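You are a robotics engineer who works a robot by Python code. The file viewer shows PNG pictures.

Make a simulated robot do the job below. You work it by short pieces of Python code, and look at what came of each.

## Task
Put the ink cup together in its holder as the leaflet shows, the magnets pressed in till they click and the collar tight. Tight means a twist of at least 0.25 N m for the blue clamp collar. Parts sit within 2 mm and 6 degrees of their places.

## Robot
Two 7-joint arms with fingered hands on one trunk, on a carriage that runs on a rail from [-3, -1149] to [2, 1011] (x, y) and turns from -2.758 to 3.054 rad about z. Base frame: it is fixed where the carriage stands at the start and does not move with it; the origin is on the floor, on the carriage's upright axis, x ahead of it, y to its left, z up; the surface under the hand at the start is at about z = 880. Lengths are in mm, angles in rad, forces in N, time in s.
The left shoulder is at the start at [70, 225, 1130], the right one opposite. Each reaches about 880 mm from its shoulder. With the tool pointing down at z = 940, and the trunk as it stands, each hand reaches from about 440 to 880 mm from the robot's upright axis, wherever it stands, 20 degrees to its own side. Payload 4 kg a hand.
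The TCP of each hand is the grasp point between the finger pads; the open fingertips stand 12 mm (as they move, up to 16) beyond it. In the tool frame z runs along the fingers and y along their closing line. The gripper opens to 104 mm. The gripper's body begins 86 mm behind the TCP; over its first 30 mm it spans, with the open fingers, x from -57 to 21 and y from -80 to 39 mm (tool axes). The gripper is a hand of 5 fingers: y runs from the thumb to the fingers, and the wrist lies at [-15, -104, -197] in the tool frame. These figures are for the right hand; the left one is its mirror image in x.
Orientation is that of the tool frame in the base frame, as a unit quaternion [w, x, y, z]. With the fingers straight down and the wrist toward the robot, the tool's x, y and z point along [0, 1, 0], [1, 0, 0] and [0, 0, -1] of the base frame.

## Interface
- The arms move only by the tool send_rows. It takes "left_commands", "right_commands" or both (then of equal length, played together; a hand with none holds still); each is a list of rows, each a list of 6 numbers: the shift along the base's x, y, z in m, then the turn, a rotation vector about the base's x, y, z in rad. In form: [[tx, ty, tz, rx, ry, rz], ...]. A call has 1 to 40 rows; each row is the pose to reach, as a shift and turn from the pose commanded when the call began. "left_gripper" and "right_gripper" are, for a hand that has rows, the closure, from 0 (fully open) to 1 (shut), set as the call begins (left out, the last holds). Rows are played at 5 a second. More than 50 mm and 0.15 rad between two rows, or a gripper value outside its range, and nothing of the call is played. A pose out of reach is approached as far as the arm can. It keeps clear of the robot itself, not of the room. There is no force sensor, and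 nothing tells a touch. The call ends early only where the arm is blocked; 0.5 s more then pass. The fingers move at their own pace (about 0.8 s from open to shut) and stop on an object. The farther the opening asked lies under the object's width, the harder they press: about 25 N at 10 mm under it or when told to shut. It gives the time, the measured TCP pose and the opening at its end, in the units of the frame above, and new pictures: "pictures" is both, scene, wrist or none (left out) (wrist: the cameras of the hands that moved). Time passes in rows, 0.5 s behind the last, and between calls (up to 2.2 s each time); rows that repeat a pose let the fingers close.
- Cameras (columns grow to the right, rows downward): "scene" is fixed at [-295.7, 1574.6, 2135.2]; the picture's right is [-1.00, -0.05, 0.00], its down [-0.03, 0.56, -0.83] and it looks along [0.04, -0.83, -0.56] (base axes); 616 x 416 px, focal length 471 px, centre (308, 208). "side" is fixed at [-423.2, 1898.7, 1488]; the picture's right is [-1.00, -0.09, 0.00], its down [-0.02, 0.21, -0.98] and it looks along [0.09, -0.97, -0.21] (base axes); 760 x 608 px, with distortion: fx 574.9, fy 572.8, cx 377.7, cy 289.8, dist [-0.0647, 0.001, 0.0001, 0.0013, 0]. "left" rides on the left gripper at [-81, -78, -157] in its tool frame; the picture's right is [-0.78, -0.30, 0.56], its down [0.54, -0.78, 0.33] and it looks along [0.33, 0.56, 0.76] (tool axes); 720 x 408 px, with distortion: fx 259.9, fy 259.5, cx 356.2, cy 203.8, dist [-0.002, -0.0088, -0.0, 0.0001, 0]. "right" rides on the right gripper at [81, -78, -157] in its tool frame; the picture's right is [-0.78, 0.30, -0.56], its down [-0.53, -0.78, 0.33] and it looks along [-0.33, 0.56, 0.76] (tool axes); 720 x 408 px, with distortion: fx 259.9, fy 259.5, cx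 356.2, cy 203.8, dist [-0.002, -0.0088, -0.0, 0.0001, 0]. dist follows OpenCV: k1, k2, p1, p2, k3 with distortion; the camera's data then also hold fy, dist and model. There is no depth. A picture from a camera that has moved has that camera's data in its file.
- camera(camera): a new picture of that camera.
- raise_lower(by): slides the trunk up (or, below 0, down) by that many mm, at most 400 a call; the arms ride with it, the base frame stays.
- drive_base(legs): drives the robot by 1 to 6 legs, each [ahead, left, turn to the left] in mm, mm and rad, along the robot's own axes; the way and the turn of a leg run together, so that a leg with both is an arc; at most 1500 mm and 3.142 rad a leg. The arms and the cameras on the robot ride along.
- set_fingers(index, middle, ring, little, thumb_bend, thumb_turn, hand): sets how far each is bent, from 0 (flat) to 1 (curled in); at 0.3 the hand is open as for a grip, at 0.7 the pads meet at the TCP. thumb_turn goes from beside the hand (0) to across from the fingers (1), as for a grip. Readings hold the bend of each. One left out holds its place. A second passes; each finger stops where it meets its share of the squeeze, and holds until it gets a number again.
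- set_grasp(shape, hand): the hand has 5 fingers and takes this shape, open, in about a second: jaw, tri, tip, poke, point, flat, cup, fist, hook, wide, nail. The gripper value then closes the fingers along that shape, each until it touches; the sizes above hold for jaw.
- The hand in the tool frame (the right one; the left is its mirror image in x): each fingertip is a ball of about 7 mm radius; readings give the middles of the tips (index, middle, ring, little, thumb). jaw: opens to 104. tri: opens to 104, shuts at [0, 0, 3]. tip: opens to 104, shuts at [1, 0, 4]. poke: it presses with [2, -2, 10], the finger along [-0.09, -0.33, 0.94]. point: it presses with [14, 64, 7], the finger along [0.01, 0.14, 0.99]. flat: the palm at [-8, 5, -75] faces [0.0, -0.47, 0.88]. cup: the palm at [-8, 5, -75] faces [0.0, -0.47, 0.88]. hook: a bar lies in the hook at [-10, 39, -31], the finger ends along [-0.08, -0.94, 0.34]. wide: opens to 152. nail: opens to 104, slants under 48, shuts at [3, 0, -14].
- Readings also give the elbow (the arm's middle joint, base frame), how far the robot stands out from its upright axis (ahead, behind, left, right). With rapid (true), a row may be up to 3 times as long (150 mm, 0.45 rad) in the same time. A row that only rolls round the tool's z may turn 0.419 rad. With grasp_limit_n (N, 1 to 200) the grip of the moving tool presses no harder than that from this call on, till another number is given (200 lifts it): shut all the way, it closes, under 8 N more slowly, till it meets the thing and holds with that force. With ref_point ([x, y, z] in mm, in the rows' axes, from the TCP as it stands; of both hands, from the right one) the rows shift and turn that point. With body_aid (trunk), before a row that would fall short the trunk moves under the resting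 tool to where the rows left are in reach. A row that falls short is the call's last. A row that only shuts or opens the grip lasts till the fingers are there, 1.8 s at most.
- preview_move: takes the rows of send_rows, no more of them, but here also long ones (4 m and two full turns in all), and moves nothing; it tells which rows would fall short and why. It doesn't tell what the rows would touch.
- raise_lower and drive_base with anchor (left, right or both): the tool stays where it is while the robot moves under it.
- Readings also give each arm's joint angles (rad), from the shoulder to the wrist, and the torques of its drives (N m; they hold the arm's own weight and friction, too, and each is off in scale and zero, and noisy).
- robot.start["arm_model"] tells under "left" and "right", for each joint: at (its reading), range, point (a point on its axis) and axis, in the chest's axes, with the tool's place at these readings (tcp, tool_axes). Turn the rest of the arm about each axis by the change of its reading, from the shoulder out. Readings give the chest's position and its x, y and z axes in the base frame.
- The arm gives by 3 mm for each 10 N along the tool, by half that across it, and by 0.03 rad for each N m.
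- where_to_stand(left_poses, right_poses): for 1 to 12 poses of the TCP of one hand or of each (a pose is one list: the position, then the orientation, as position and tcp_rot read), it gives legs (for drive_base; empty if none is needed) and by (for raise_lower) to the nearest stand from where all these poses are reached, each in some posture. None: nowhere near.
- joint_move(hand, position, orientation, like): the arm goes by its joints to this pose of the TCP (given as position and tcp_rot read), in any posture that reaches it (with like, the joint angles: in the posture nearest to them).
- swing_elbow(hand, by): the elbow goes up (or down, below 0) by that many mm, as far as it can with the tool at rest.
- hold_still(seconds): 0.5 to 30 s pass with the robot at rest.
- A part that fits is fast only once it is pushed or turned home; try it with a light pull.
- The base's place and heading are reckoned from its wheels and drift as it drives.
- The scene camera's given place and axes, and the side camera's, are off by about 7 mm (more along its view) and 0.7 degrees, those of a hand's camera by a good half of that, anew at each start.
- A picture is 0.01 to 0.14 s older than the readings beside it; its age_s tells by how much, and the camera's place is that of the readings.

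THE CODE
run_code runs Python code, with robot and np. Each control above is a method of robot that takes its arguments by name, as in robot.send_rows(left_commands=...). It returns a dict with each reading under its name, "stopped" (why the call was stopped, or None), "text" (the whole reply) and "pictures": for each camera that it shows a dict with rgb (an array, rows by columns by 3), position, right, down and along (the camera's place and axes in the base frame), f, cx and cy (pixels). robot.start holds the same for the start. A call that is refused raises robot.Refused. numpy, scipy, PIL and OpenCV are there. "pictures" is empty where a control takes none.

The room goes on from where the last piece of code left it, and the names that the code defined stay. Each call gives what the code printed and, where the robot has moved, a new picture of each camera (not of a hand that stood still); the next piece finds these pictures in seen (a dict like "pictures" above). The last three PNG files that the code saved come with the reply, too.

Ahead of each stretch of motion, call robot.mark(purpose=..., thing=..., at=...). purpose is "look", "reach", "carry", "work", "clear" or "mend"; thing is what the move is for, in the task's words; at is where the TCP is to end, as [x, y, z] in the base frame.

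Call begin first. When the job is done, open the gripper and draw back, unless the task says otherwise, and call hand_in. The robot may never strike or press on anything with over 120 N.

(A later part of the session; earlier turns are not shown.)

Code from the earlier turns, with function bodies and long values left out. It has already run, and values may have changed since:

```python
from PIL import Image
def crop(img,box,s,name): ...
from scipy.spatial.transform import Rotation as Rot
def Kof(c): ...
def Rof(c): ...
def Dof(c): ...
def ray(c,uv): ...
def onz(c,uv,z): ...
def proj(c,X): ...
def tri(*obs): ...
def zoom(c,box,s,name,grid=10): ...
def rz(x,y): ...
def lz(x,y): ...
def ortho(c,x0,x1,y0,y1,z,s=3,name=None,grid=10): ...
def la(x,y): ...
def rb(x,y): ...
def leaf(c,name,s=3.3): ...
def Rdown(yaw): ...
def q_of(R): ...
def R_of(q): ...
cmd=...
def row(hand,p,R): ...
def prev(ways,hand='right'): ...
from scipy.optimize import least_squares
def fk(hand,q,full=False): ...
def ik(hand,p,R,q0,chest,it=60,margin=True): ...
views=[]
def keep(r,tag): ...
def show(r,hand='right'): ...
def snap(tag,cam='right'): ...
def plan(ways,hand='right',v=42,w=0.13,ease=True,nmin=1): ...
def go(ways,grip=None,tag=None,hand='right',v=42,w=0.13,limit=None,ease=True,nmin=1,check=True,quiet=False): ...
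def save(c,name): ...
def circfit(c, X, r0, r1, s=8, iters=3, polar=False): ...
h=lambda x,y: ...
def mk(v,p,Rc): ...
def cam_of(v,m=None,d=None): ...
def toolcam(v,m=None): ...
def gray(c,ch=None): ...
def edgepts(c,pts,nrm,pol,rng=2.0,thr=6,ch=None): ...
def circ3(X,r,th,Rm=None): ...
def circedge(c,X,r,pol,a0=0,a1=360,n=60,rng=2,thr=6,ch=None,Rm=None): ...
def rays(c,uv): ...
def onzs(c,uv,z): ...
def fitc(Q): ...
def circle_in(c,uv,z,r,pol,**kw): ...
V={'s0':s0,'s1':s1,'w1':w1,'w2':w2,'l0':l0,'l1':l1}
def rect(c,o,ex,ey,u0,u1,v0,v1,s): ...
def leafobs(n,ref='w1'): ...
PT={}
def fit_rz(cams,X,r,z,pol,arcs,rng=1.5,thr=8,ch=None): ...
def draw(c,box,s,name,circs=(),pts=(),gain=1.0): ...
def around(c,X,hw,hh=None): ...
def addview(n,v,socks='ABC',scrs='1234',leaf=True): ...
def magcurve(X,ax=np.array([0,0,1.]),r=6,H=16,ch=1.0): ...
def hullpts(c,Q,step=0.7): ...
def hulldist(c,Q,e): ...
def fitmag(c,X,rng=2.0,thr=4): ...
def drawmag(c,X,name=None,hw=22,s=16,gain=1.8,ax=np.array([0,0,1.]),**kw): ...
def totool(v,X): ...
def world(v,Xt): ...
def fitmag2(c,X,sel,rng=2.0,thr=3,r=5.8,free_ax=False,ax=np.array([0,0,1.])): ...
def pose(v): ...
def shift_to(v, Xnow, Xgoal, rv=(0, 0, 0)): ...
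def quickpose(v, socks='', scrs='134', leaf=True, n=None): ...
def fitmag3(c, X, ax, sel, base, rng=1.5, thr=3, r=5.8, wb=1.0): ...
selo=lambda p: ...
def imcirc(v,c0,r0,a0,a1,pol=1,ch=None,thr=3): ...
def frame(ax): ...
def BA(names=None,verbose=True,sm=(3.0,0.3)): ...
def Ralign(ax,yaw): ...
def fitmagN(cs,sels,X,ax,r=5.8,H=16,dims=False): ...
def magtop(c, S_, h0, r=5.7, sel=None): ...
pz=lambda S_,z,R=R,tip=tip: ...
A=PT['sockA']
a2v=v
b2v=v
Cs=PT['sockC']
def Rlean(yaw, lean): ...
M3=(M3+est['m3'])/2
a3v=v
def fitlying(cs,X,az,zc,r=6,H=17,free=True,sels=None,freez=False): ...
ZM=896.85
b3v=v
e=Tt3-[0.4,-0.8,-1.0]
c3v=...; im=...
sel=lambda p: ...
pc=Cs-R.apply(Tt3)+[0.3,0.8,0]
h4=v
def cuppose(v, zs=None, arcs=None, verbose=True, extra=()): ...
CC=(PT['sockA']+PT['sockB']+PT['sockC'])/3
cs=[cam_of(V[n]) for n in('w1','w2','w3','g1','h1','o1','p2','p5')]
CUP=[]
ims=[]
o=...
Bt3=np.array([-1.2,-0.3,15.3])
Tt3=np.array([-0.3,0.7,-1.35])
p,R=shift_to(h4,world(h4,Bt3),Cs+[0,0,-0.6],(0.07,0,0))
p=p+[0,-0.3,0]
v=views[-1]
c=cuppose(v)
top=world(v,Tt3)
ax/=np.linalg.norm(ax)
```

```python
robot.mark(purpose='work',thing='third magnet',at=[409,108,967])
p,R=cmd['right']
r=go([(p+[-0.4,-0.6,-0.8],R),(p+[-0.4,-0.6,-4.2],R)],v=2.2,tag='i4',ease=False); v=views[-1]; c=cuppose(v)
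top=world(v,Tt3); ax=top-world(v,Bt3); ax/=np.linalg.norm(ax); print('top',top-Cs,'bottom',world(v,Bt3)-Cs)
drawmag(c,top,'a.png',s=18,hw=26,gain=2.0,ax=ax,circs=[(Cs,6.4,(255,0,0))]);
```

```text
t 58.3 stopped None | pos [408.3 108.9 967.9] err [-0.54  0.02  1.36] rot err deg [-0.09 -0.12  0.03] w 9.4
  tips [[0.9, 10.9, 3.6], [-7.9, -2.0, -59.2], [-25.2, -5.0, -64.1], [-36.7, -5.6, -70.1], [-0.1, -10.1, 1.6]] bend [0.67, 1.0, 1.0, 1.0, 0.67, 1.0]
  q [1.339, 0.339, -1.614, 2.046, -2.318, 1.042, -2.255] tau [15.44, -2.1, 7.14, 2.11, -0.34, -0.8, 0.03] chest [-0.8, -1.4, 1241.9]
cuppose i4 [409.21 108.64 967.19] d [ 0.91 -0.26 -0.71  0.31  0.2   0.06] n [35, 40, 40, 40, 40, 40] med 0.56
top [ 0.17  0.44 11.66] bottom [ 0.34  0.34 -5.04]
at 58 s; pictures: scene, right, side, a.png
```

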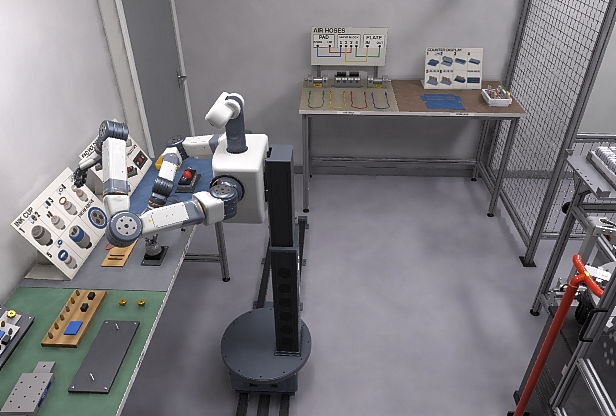

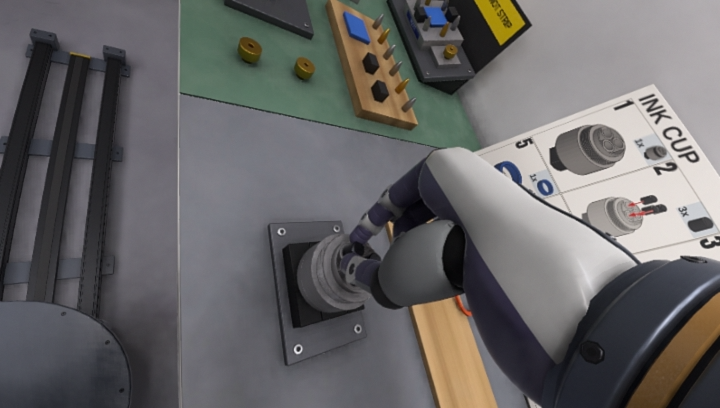

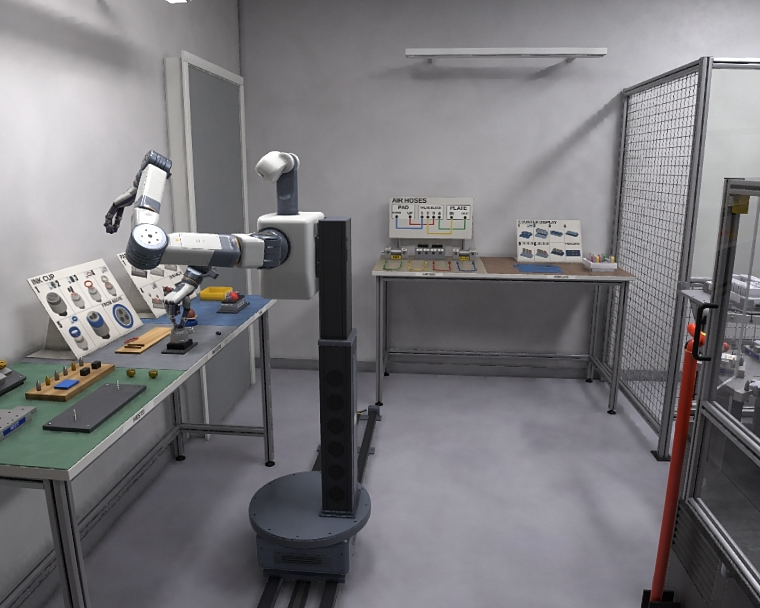

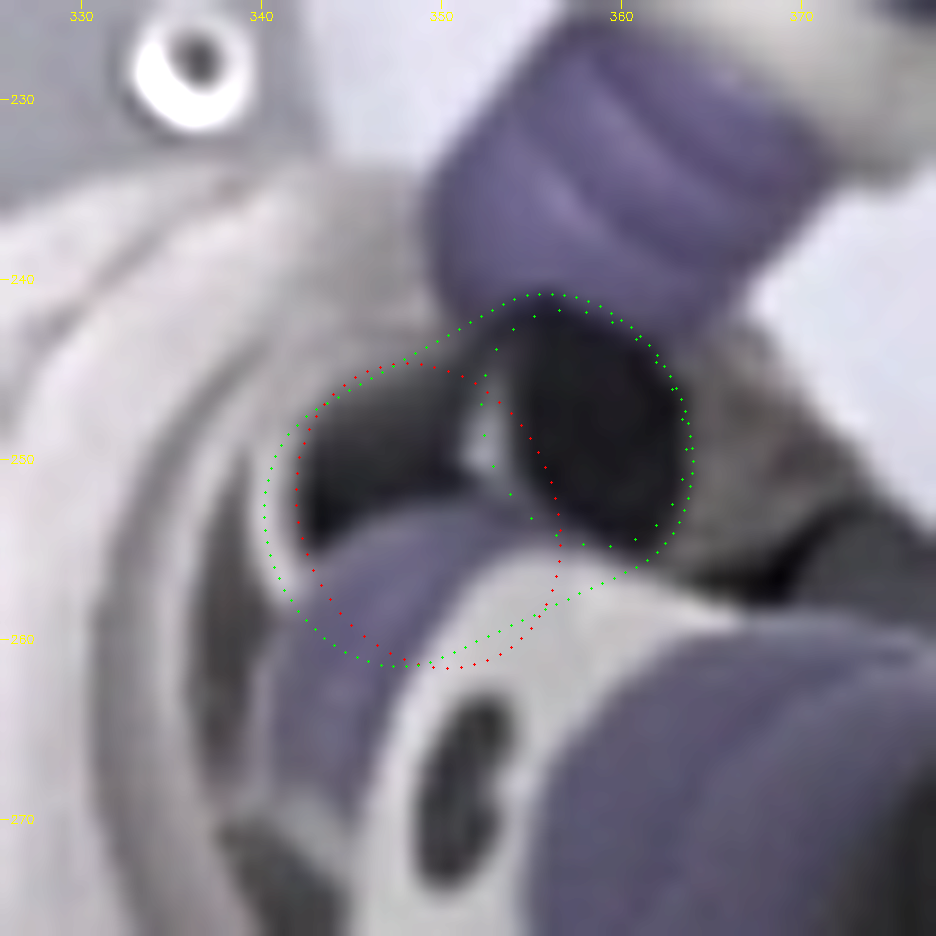

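```python
robot.mark(purpose='clear',thing='third magnet',at=[409,108,995])
p,R=cmd['right']
r=go([(p,R)],grip=0.79,tag='r3'); v=views[-1]; c=cuppose(v); h_=magtop(c,Cs,11); print('height',h_)
drawmag(c,Cs+[0,0,h_[0]],'a.png',s=16,hw=25,gain=2.0,circs=[(Cs,6.4,(255,0,0))]);
o=fitlying([cam_of(a3v),cam_of(b3v),cam_of(c3v)],np.array([344,-76.6,886]),np.radians(-18),886.0,r=5.8,H=16.7,free=False); print(o,np.degrees(o[0][2])); ML=o[0]
for vv in (a3v,b3v): print(fitlying([cam_of(vv)],np.array([344,-76.6,886]),np.radians(-18),886.0,r=5.8,H=16.7,free=False))
aL=np.array([np.cos(ML[2]),np.sin(ML[2]),0]); ML3=np.r_[ML[:2],886.]; yawL=np.degrees(ML[2])-90; RL=Rlean(yawL,45)
pinch=np.array([0.4,-0.5,3.3]); pg=ML3+4.2*aL+[0,0,1.0]-RL.apply(pinch); print(pg)
Bs=PT['sockB']; RB=Rlean(-30,-45)
ways=[(p+[0,0,30],R),([440,10,1010],15),([435,-60,1000],Rlean(-55,10)),(pg+[22,-7,45],Rlean(yawL+5,42)),(pg+[8,-3,20],RL)]
print(prev(ways+[(pg,RL),(pg+[0,0,40],RL),([390,-20,1000],Rlean(-70,0)),(Bs+[0,0,45],RB),(Bs+[0,0,10],RB)])['text'])
```

```text
t 59.6 stopped None | pos [408.6 109.2 968.3] err [-0.24  0.32  1.76] rot err deg [-0.09 -0.12  0.03] w 25.8
  tips [[0.9, 17.7, 4.0], [-9.0, -4.0, -48.9], [-25.2, -6.2, -58.7], [-37.4, -8.8, -63.8], [-0.3, -19.3, 1.7]] bend [0.61, 0.94, 0.97, 0.97, 0.6, 1.0]
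  q [1.339, 0.339, -1.613, 2.044, -2.316, 1.042, -2.257] tau [15.64, -2.81, 5.97, 1.74, 0.11, -0.41, -0.04] chest [-0.8, -1.1, 1241.8]
cuppose r3 [409.09 109.26 967.78] d [ 0.49  0.06 -0.52  0.02  0.08 -0.01] n [40, 40, 40, 40] med 0.6
height (np.float64(8.11), np.float64(0.96), 24)
(array([345.02, -76.64,  -0.32,   5.8 ,  16.7 ,   1.  , 886.  ]), np.float64(0.12)) -18.060537265156594
(array([344.15, -76.32,  -0.32,   5.8 ,  16.7 ,   1.  , 886.  ]), np.float64(0.08))
(array([345.09, -76.59,  -0.31,   5.8 ,  16.7 ,   1.  , 886.  ]), np.float64(0.1))
[350.81 -79.05 889.62]
every row is in reach
right fingertips at the last pose, as now bent (base frame): [[426.0, 84.0, 965.0], [385.0, 56.0, 996.0], [375.0, 42.0, 991.0], [366.0, 32.0, 987.0], [393.0, 101.0, 966.0]]
at 60 s; pictures: scene, right, side, a.png
```

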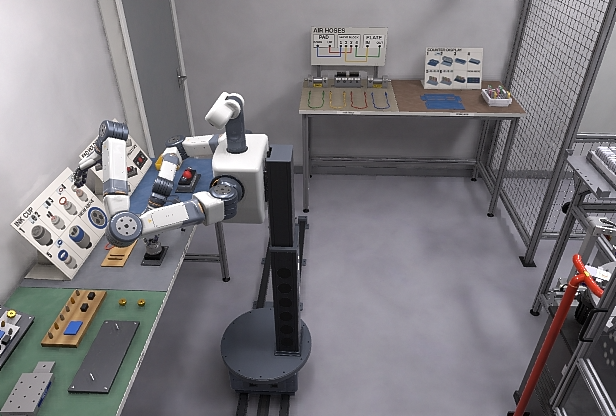

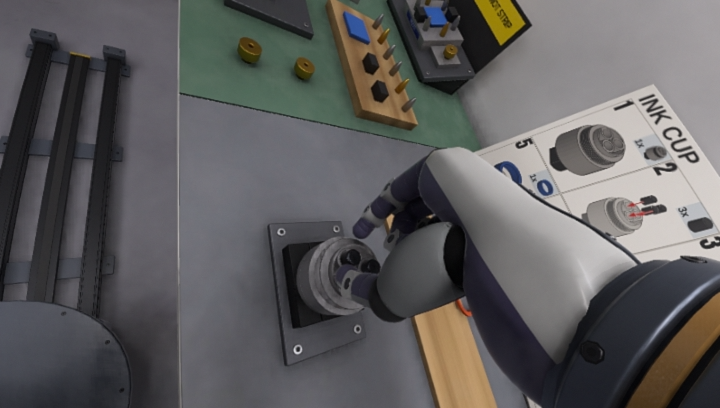

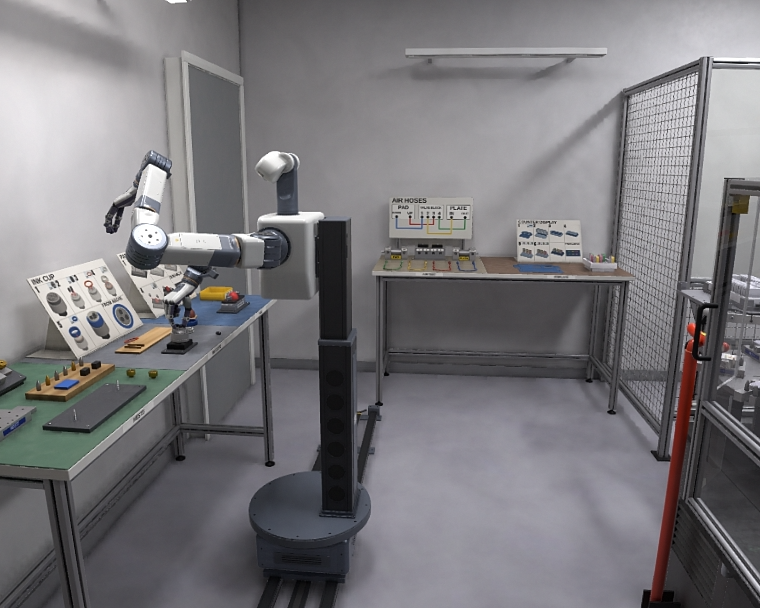

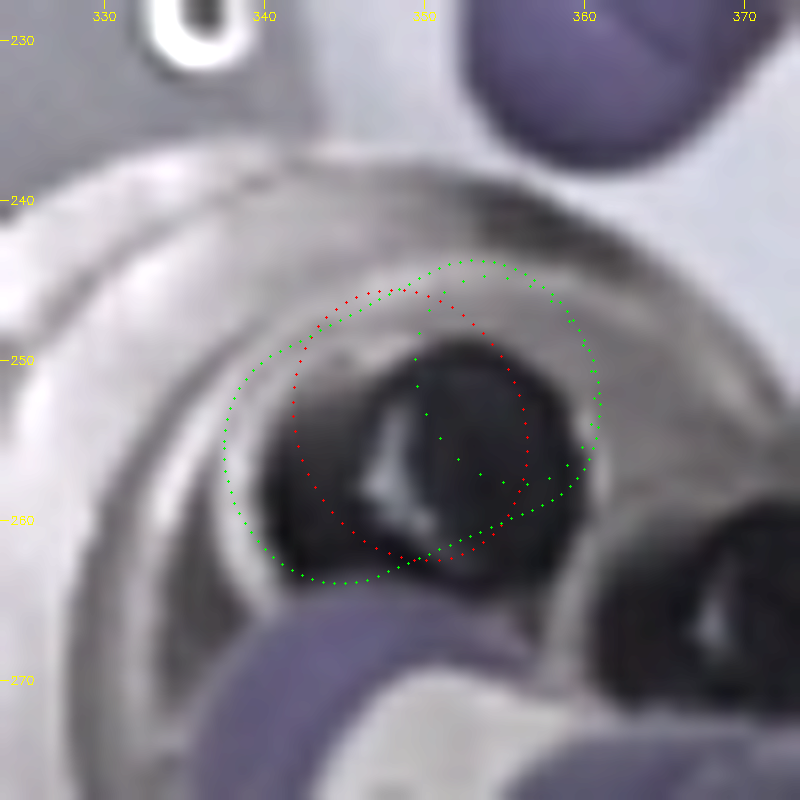

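```python
i4=V['i4']; r3=V['r3']
a=zoom(i4,(255,205,395,375),6,None); b=zoom(r3,(255,205,395,375),6,None)
Image.fromarray(np.clip(np.hstack([a,b])*1.7,0,255).astype(np.uint8)).save('a.png')
a=zoom(b2v,(335,10,465,150),7,None); b=zoom(a2v,(320,25,450,165),7,None)
Image.fromarray(np.clip(np.hstack([a,b])*2.2,0,255).astype(np.uint8)).save('b.png')
```

```text
at 60 s; pictures: a.png, b.png
```

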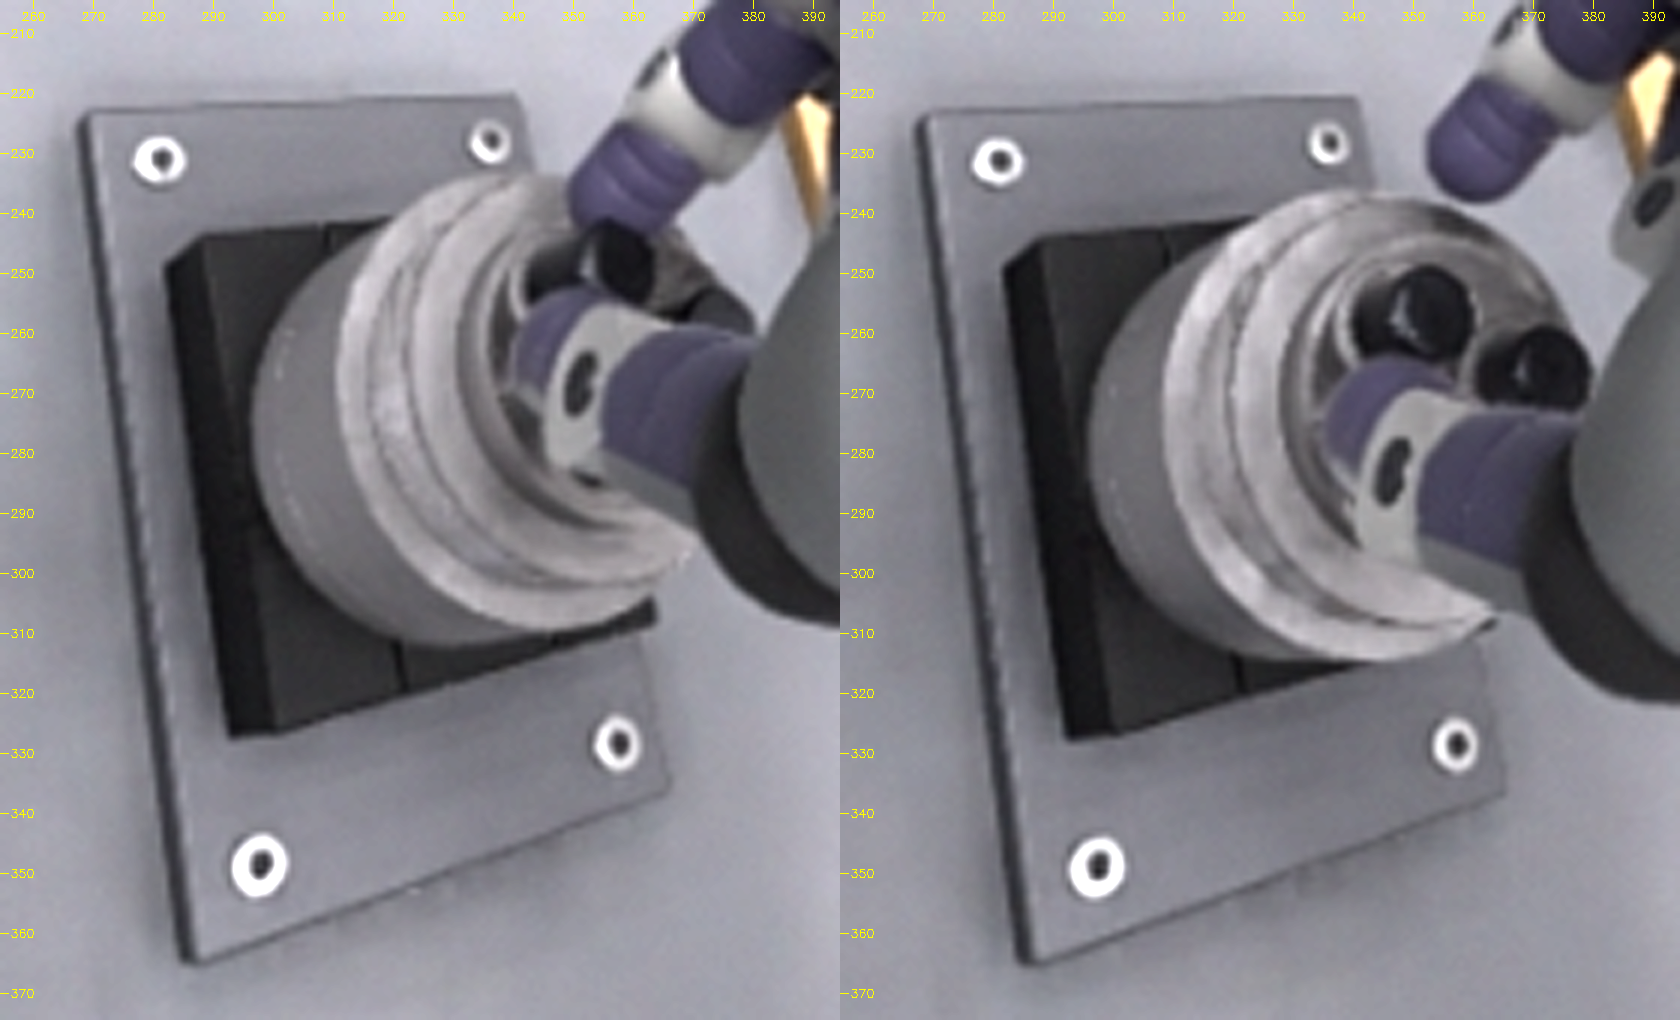

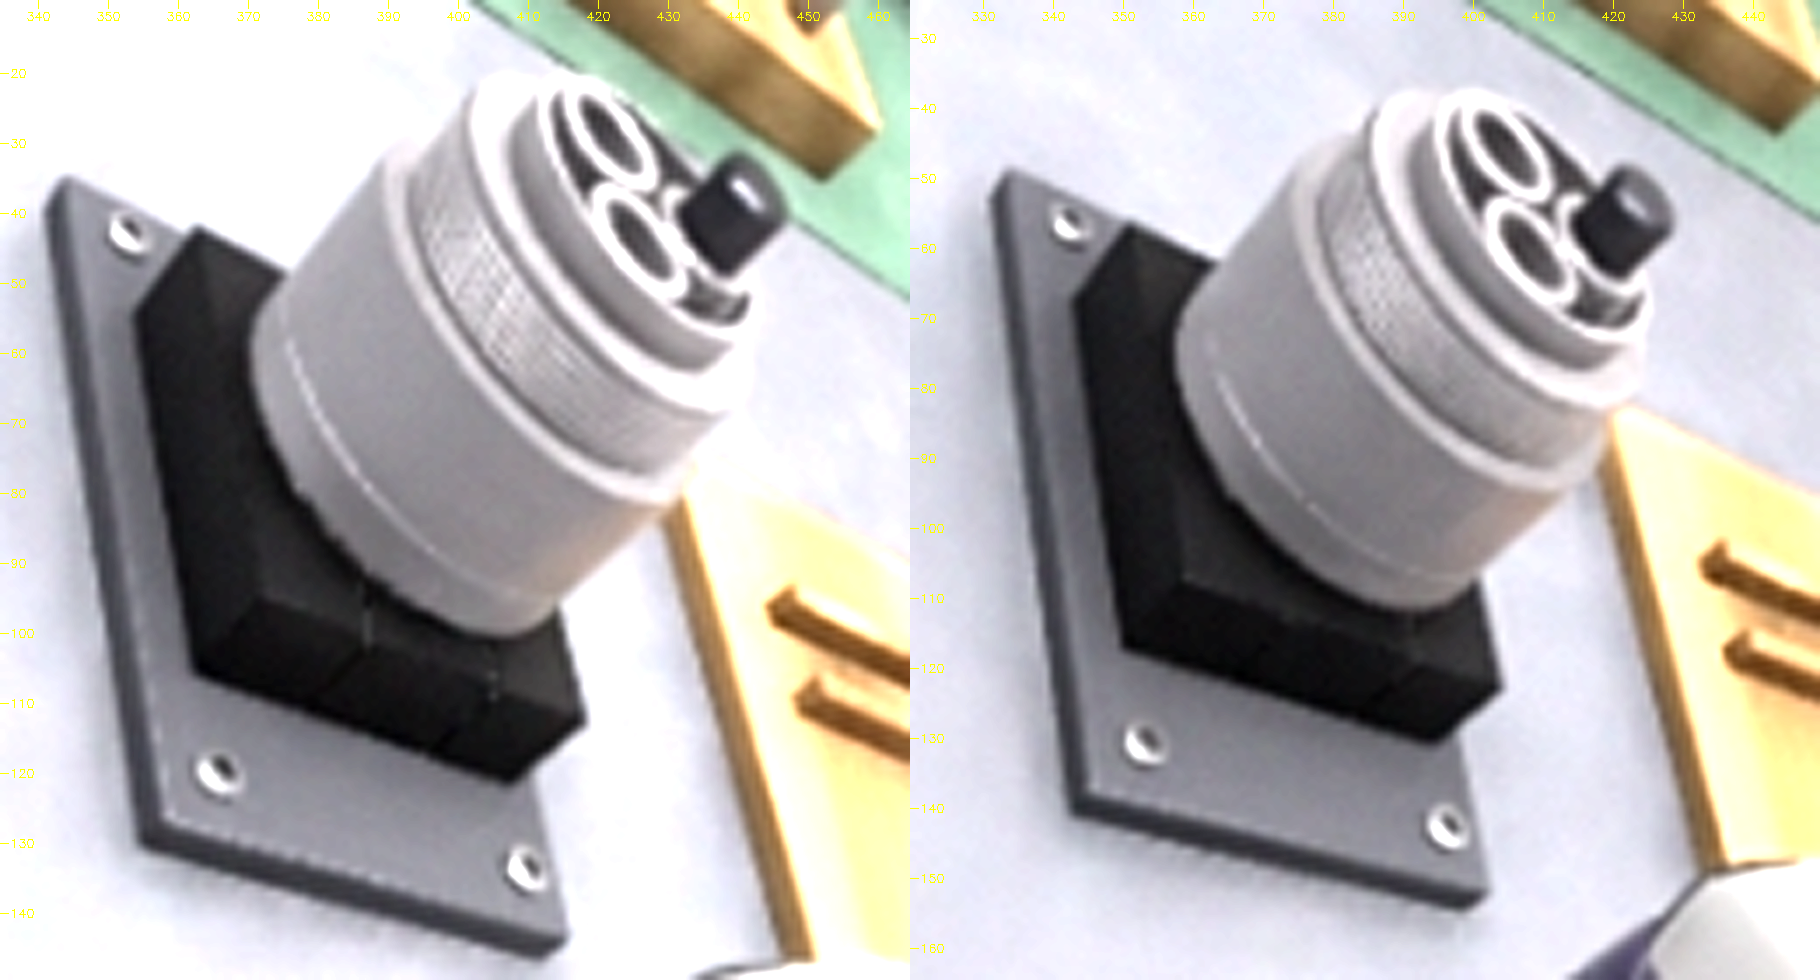

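```python
p,R=cmd['right']
r=go([(p+[1.2,2.0,2.0],R),(p+[1.6,2.6,6],R),(p+[1.6,2.6,14],R),(p+[1.6,2.6,30],R)],v=5.5,tag='r4',ease=False); v=views[-1]; c=quickpose(v,'','1234',leaf=False)
h_=magtop(c,Cs,11); print('height',h_,magtop(c,A,9))
draw(c,around(c,CC-[0,0,15],60),10,'a.png',gain=1.6,circs=[(PT['sock'+k],6.4,(255,0,0)) for k in 'ABC']+[(CC+[0,0,dz],r_) for dz,r_,_,_ in CUP]);
```

```text
t 61.1 stopped None | pos [411.3 110.6 996.7] err [ 0.86 -0.88  0.16] rot err deg [-0.09 -0.12  0.03] w 23.1
  tips [[0.9, 17.7, 4.0], [-8.6, -4.4, -47.7], [-24.8, -6.6, -54.5], [-36.5, -8.7, -62.0], [0.0, -19.0, 3.3]] bend [0.61, 0.93, 0.95, 0.96, 0.62, 1.0]
  q [1.393, 0.333, -1.574, 2.056, -2.241, 1.073, -2.262] tau [16.7, -2.71, 8.51, 1.18, -0.35, -0.83, 0.05] chest [-0.7, -1.2, 1241.8]
pose r4 [410.55 111.06 996.64] d [-0.75  0.46 -0.06  0.02  0.13 -0.02] ['scr3', 'scr4'] 2 rms 0.69
height (np.float64(10.88), np.float64(0.2), 25) (np.float64(10.56), np.float64(0.14), 20)
at 61 s; pictures: scene, right, side, a.png
```

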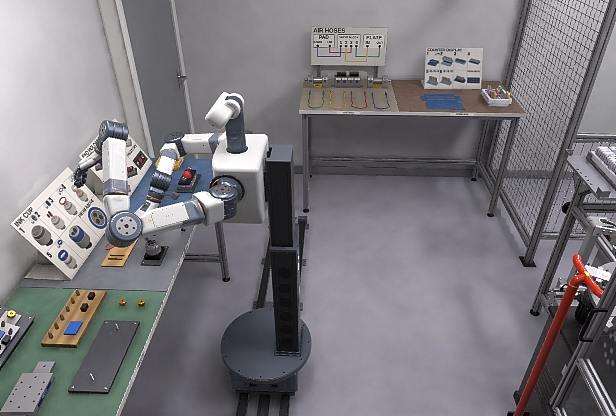

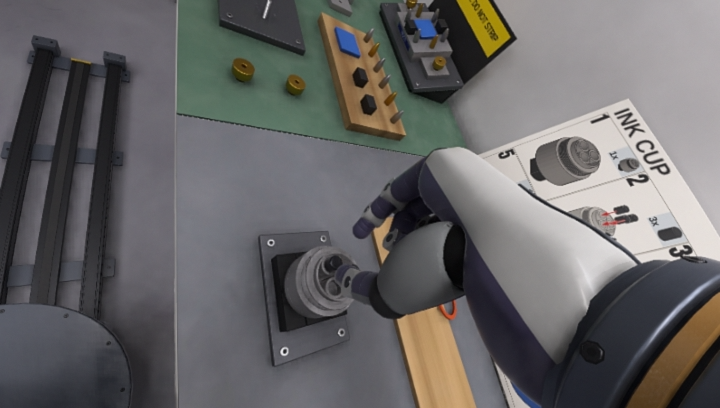

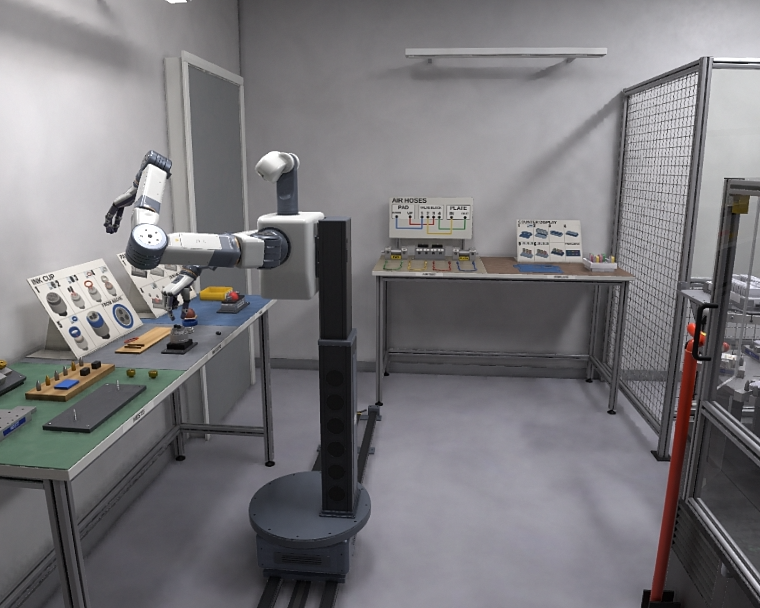

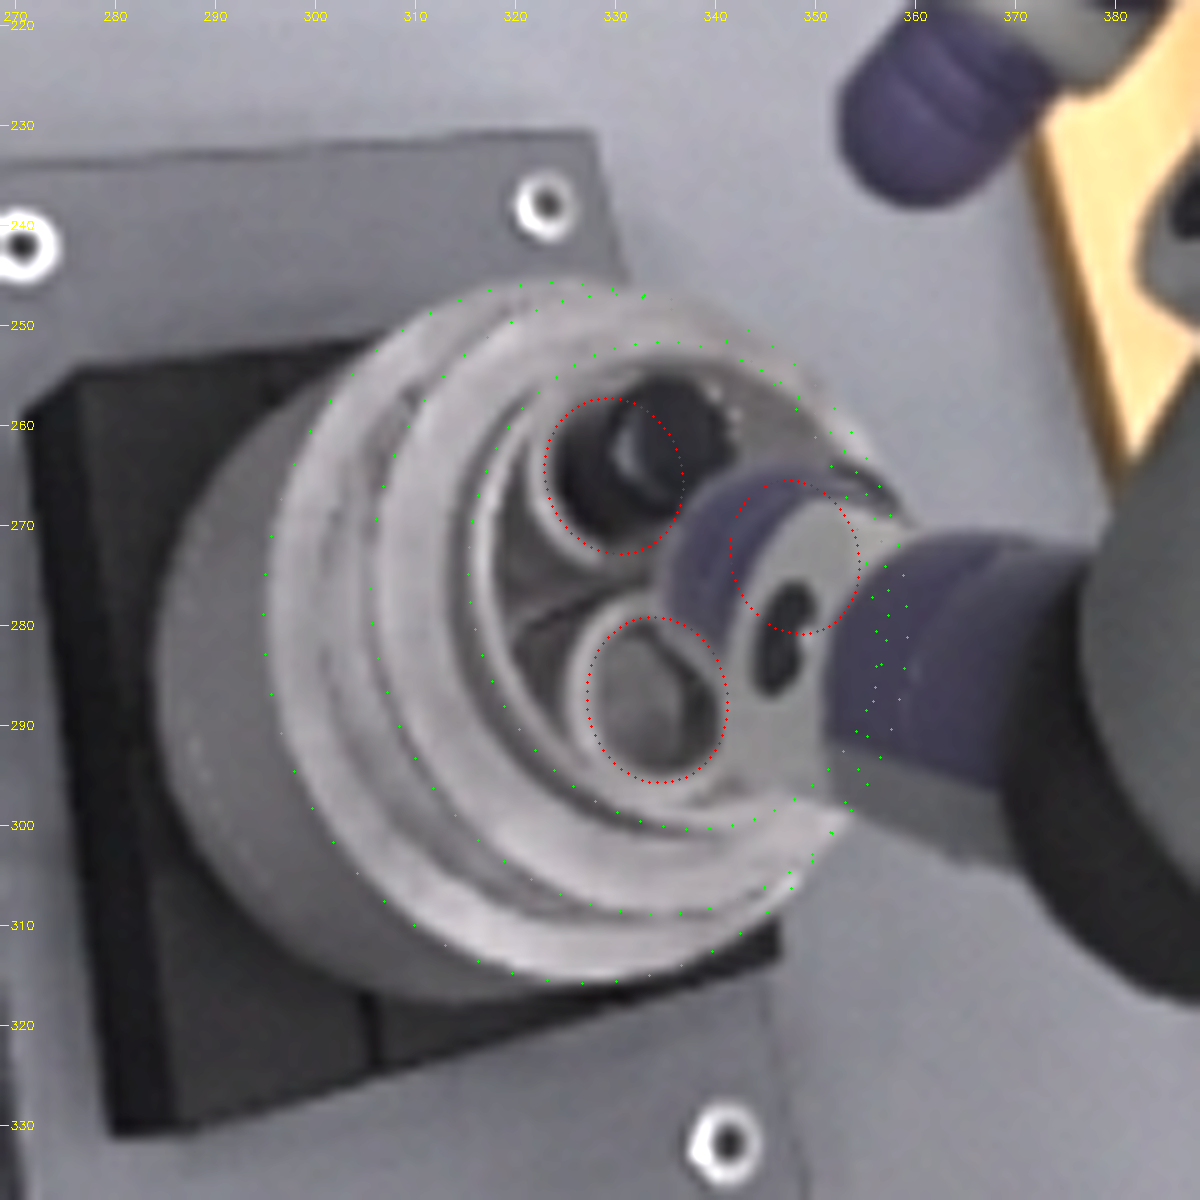

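```python
robot.mark(purpose='mend',thing='second magnet',at=list(pg))
ML3=np.array([344.6,-76.5,886.]); pg=ML3+4.2*aL+[0,0,1.0]-RL.apply(pinch)
ways=[([440,10,1012],15),([435,-60,1002],Rlean(-55,10)),(pg+[22,-7,48],Rlean(yawL+5,40)),(pg+[4,-1.5,18],RL)]
r=go(ways,tag='L1',w=0.135); v=views[-1]; c=cam_of(v); L1=v
o=fitlying([c],ML3,ML[2],886.0,r=5.8,H=16.7,free=False); print(o,np.degrees(o[0][2]))
drawmag(c,ML3+8.35*aL,'a.png',ax=aL,hw=40,s=14);
```

```text
t 66.3 stopped None | pos [353.3 -80.8 907. ] err [-1.09 -0.39 -0.62] rot err deg [-0.12  0.15 -0.31] w 23.1
  tips [[0.9, 17.7, 4.0], [-8.6, -4.4, -47.7], [-24.8, -6.6, -54.5], [-36.5, -8.7, -62.0], [0.0, -19.0, 3.3]] bend [0.61, 0.93, 0.95, 0.96, 0.62, 1.0]
  q [1.491, 0.232, -2.032, 1.466, -0.972, 1.841, -0.34] tau [18.83, -2.48, 6.33, -0.75, 0.52, 0.68, 0.01] chest [1.7, -0.9, 1241.8]
(array([342.32, -75.61,  -0.32,   5.8 ,  16.7 ,   1.  , 886.  ]), np.float64(0.09)) -18.36407997688026
at 66 s; pictures: scene, right, side, a.png
```

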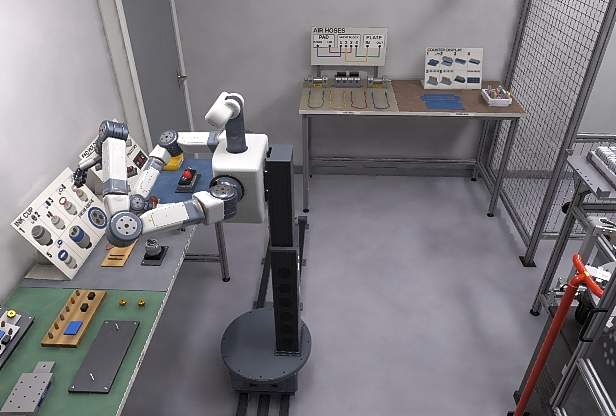

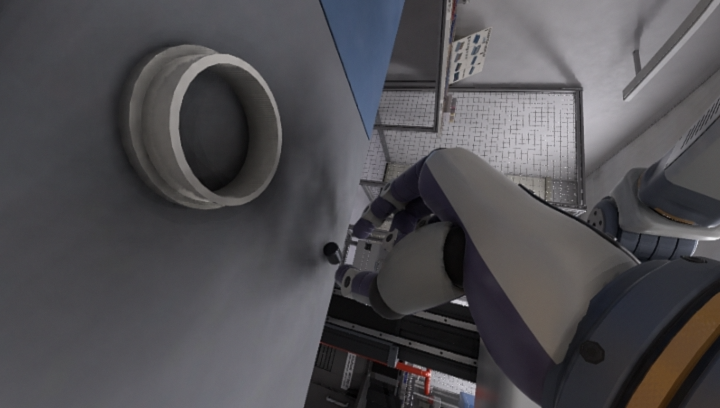

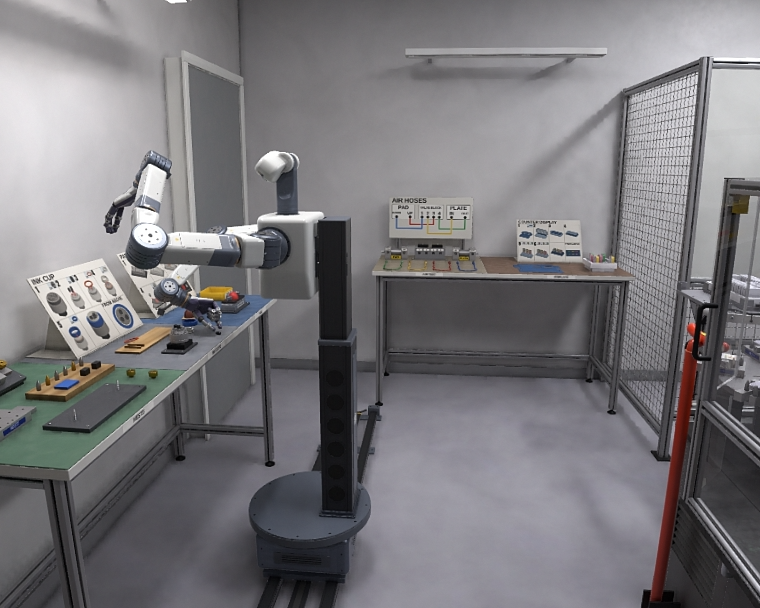

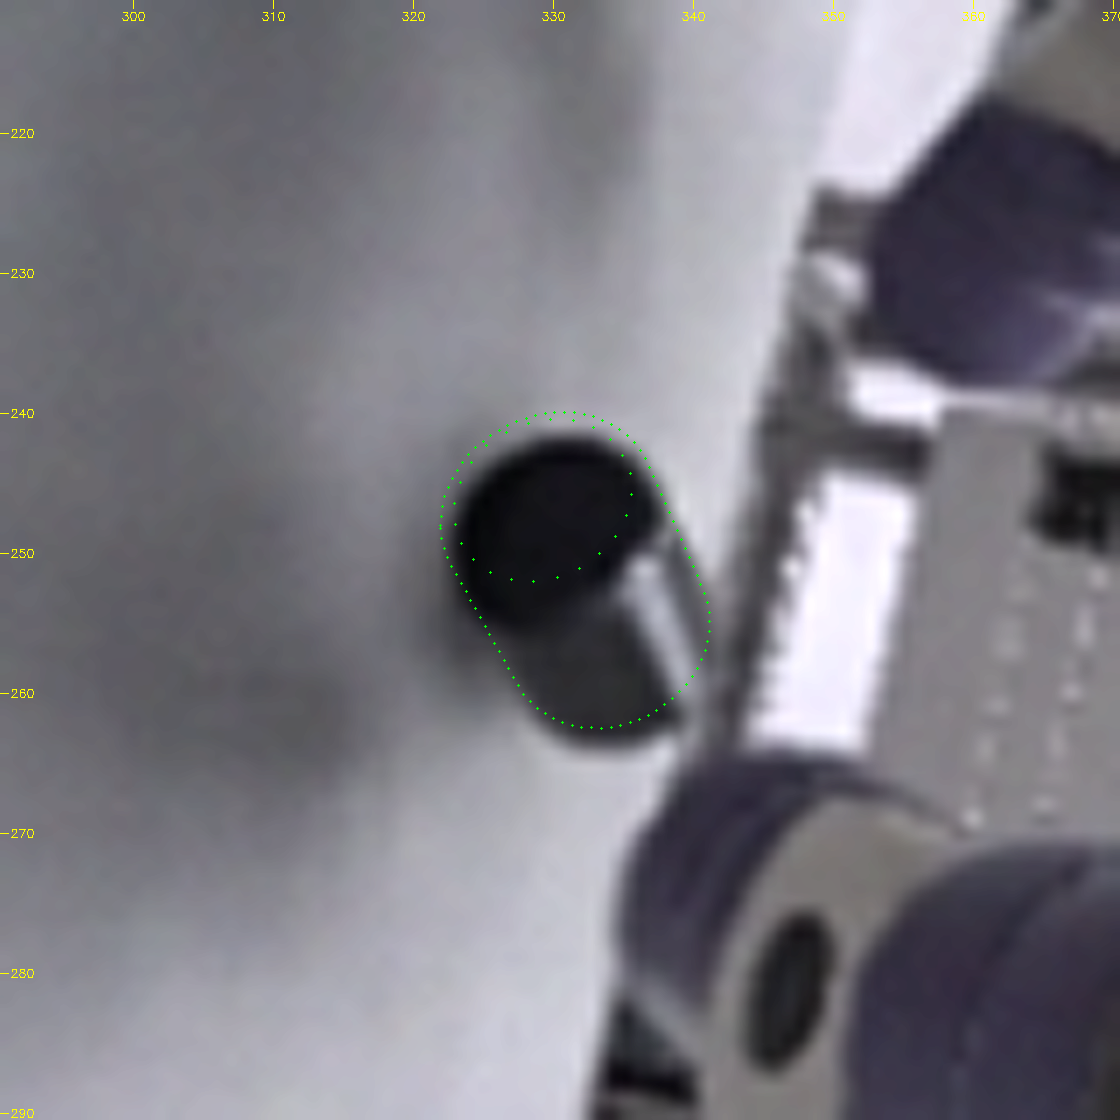

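```python
ML3=np.array([343.7,-75.6,886.]); pg=ML3+4.2*aL+[0,0,0.3]-RL.apply(pinch)+[0.6,0.2,0]
r=go([(pg+[0,0,6],RL),(pg,RL)],v=8,tag='L2'); v=views[-1]; c=cam_of(v); L2=v
o=fitlying([c],ML3,ML[2],886.0,r=5.8,H=16.7,free=False); print(o,np.degrees(o[0][2]))
Xf=np.r_[o[0][:2],886]; print('tips',world(v,v['tips'][[0,4]]),'centre in tool',totool(v,ML3),totool(v,Xf))
drawmag(c,ML3+8.35*aL,'a.png',ax=aL,hw=40,s=14,pts=world(v,v['tips'][[0,4]]),gain=2.2);
```

```text
t 67.5 stopped None | pos [349.4 -77.6 891.3] err [-0.69  0.21  2.38] rot err deg [-0.07  0.14 -0.21] w 23.1
  tips [[-0.4, 17.5, 4.3], [-8.6, -4.4, -47.7], [-24.8, -6.6, -54.5], [-36.5, -8.7, -62.0], [-1.1, -19.3, 2.8]] bend [0.61, 0.93, 0.95, 0.96, 0.62, 1.0]
  q [1.457, 0.215, -2.04, 1.44, -0.993, 1.824, -0.349] tau [17.88, -2.45, 5.07, -0.84, 0.04, 0.06, 0.1] chest [-1.8, -0.5, 1242.7]
(array([338.72, -76.71,  -0.35,   5.8 ,  16.7 ,   1.  , 886.  ]), np.float64(0.2)) -19.87671061680847
tips [[340.75 -93.18 888.58]
 [352.83 -58.41 890.07]] centre in tool [-0.51 -0.12  8.02] [-3.59  2.49 11.12]
at 68 s; pictures: scene, right, side, a.png
```

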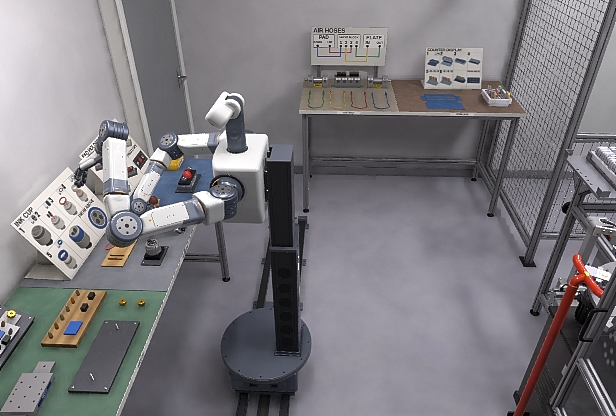

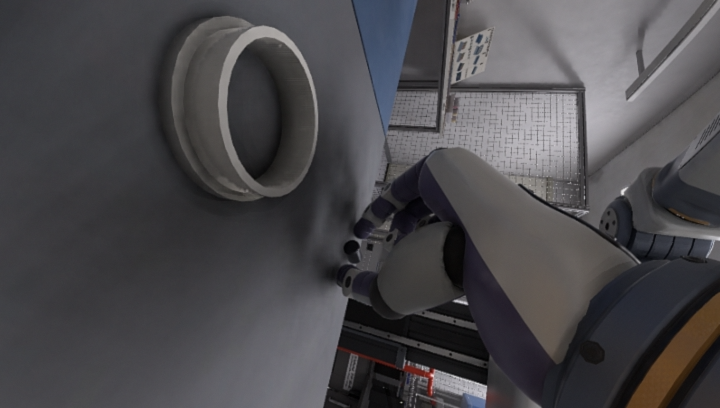

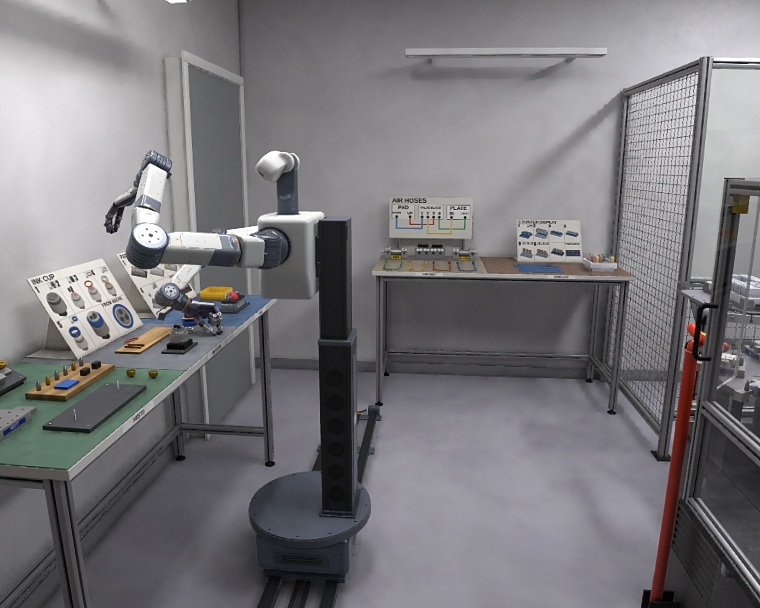

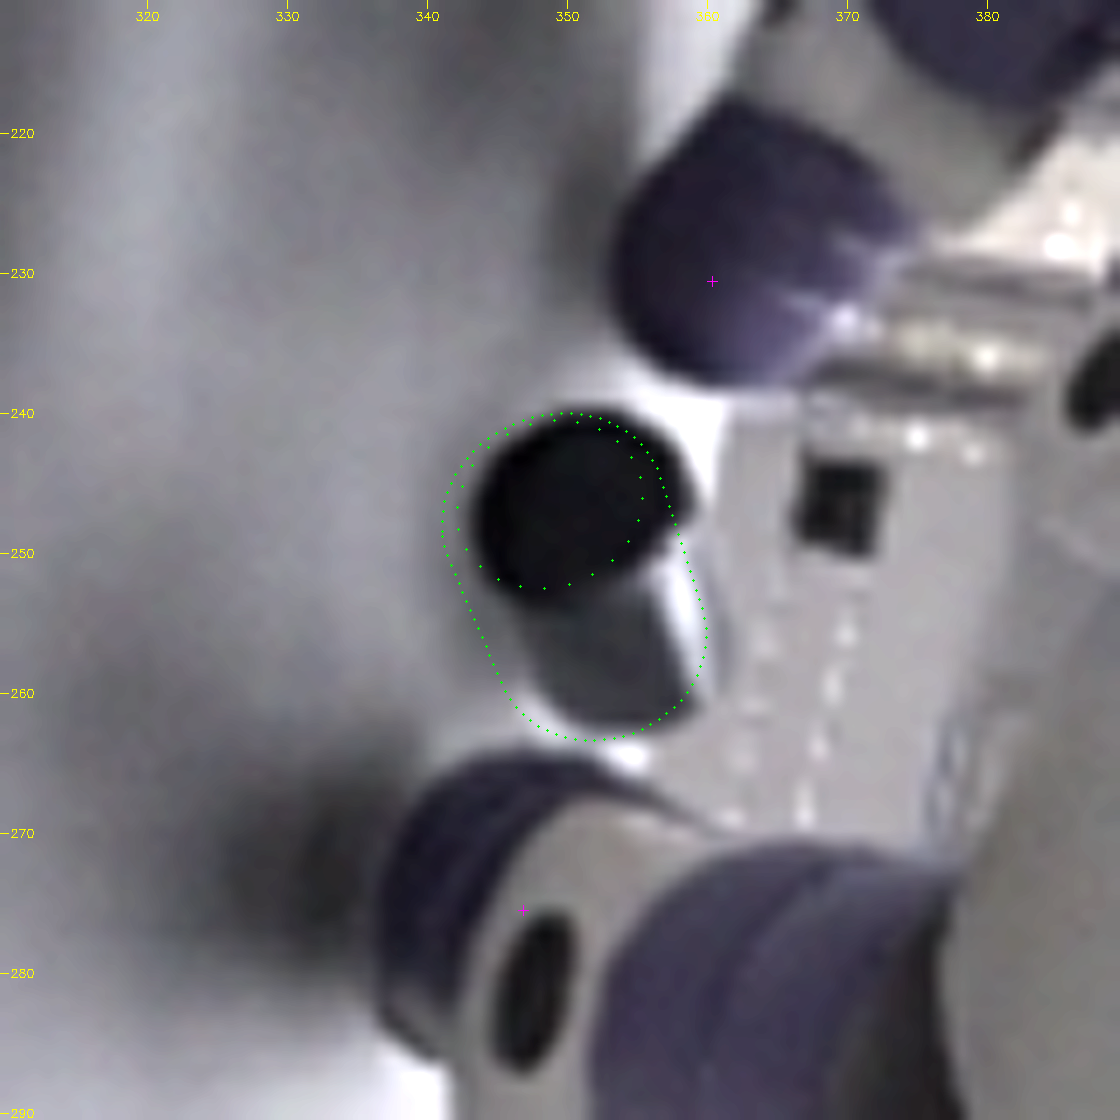

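```python
p,R=cmd['right']
r=go([(p+[0,0,-0.8],R)],grip=1.0,limit=9,tag='L3'); L3=views[-1]
im=draw(cam_of(L3),(325,220,385,285),12,None,gain=2.4)
r=go([(p+[0,0,4],R),(p+[0,0,10],R)],v=5,tag='L4',ease=False); L4=views[-1]
Image.fromarray(np.hstack([im,draw(cam_of(L4),(325,220,385,285),12,None,gain=2.4)])).save('a.png')
```

```text
t 68.2 stopped None | pos [349.8 -80.6 890.9] err [-0.29 -2.79  2.78] rot err deg [-0.11  0.3  -0.07] w 9.9
  tips [[0.4, 15.5, 4.7], [-8.6, -4.4, -47.7], [-24.8, -6.6, -54.5], [-36.5, -8.7, -62.0], [0.7, -11.6, 3.9]] bend [0.62, 0.93, 0.95, 0.96, 0.67, 1.0]
  q [1.457, 0.216, -2.042, 1.442, -0.993, 1.827, -0.351] tau [17.17, -2.32, 4.76, -1.31, -0.04, -0.93, 0.1] chest [-1.6, -0.8, 1242.7]
t 69.4 stopped None | pos [350.  -78.5 900. ] err [-0.09 -0.69  1.08] rot err deg [-0.15  0.05 -0.06] w 3.6
  tips [[1.2, 11.5, 5.0], [-8.6, -4.5, -54.0], [-24.6, -7.3, -62.4], [-36.5, -6.9, -68.0], [0.2, -9.8, 2.7]] bend [0.64, 0.98, 0.99, 1.0, 0.69, 1.0]
  q [1.475, 0.223, -2.032, 1.463, -0.983, 1.831, -0.335] tau [19.23, -1.64, 6.49, -0.5, 0.64, 0.76, 0.01] chest [-1.0, -0.0, 1242.4]
at 69 s; pictures: scene, right, side, a.png
```

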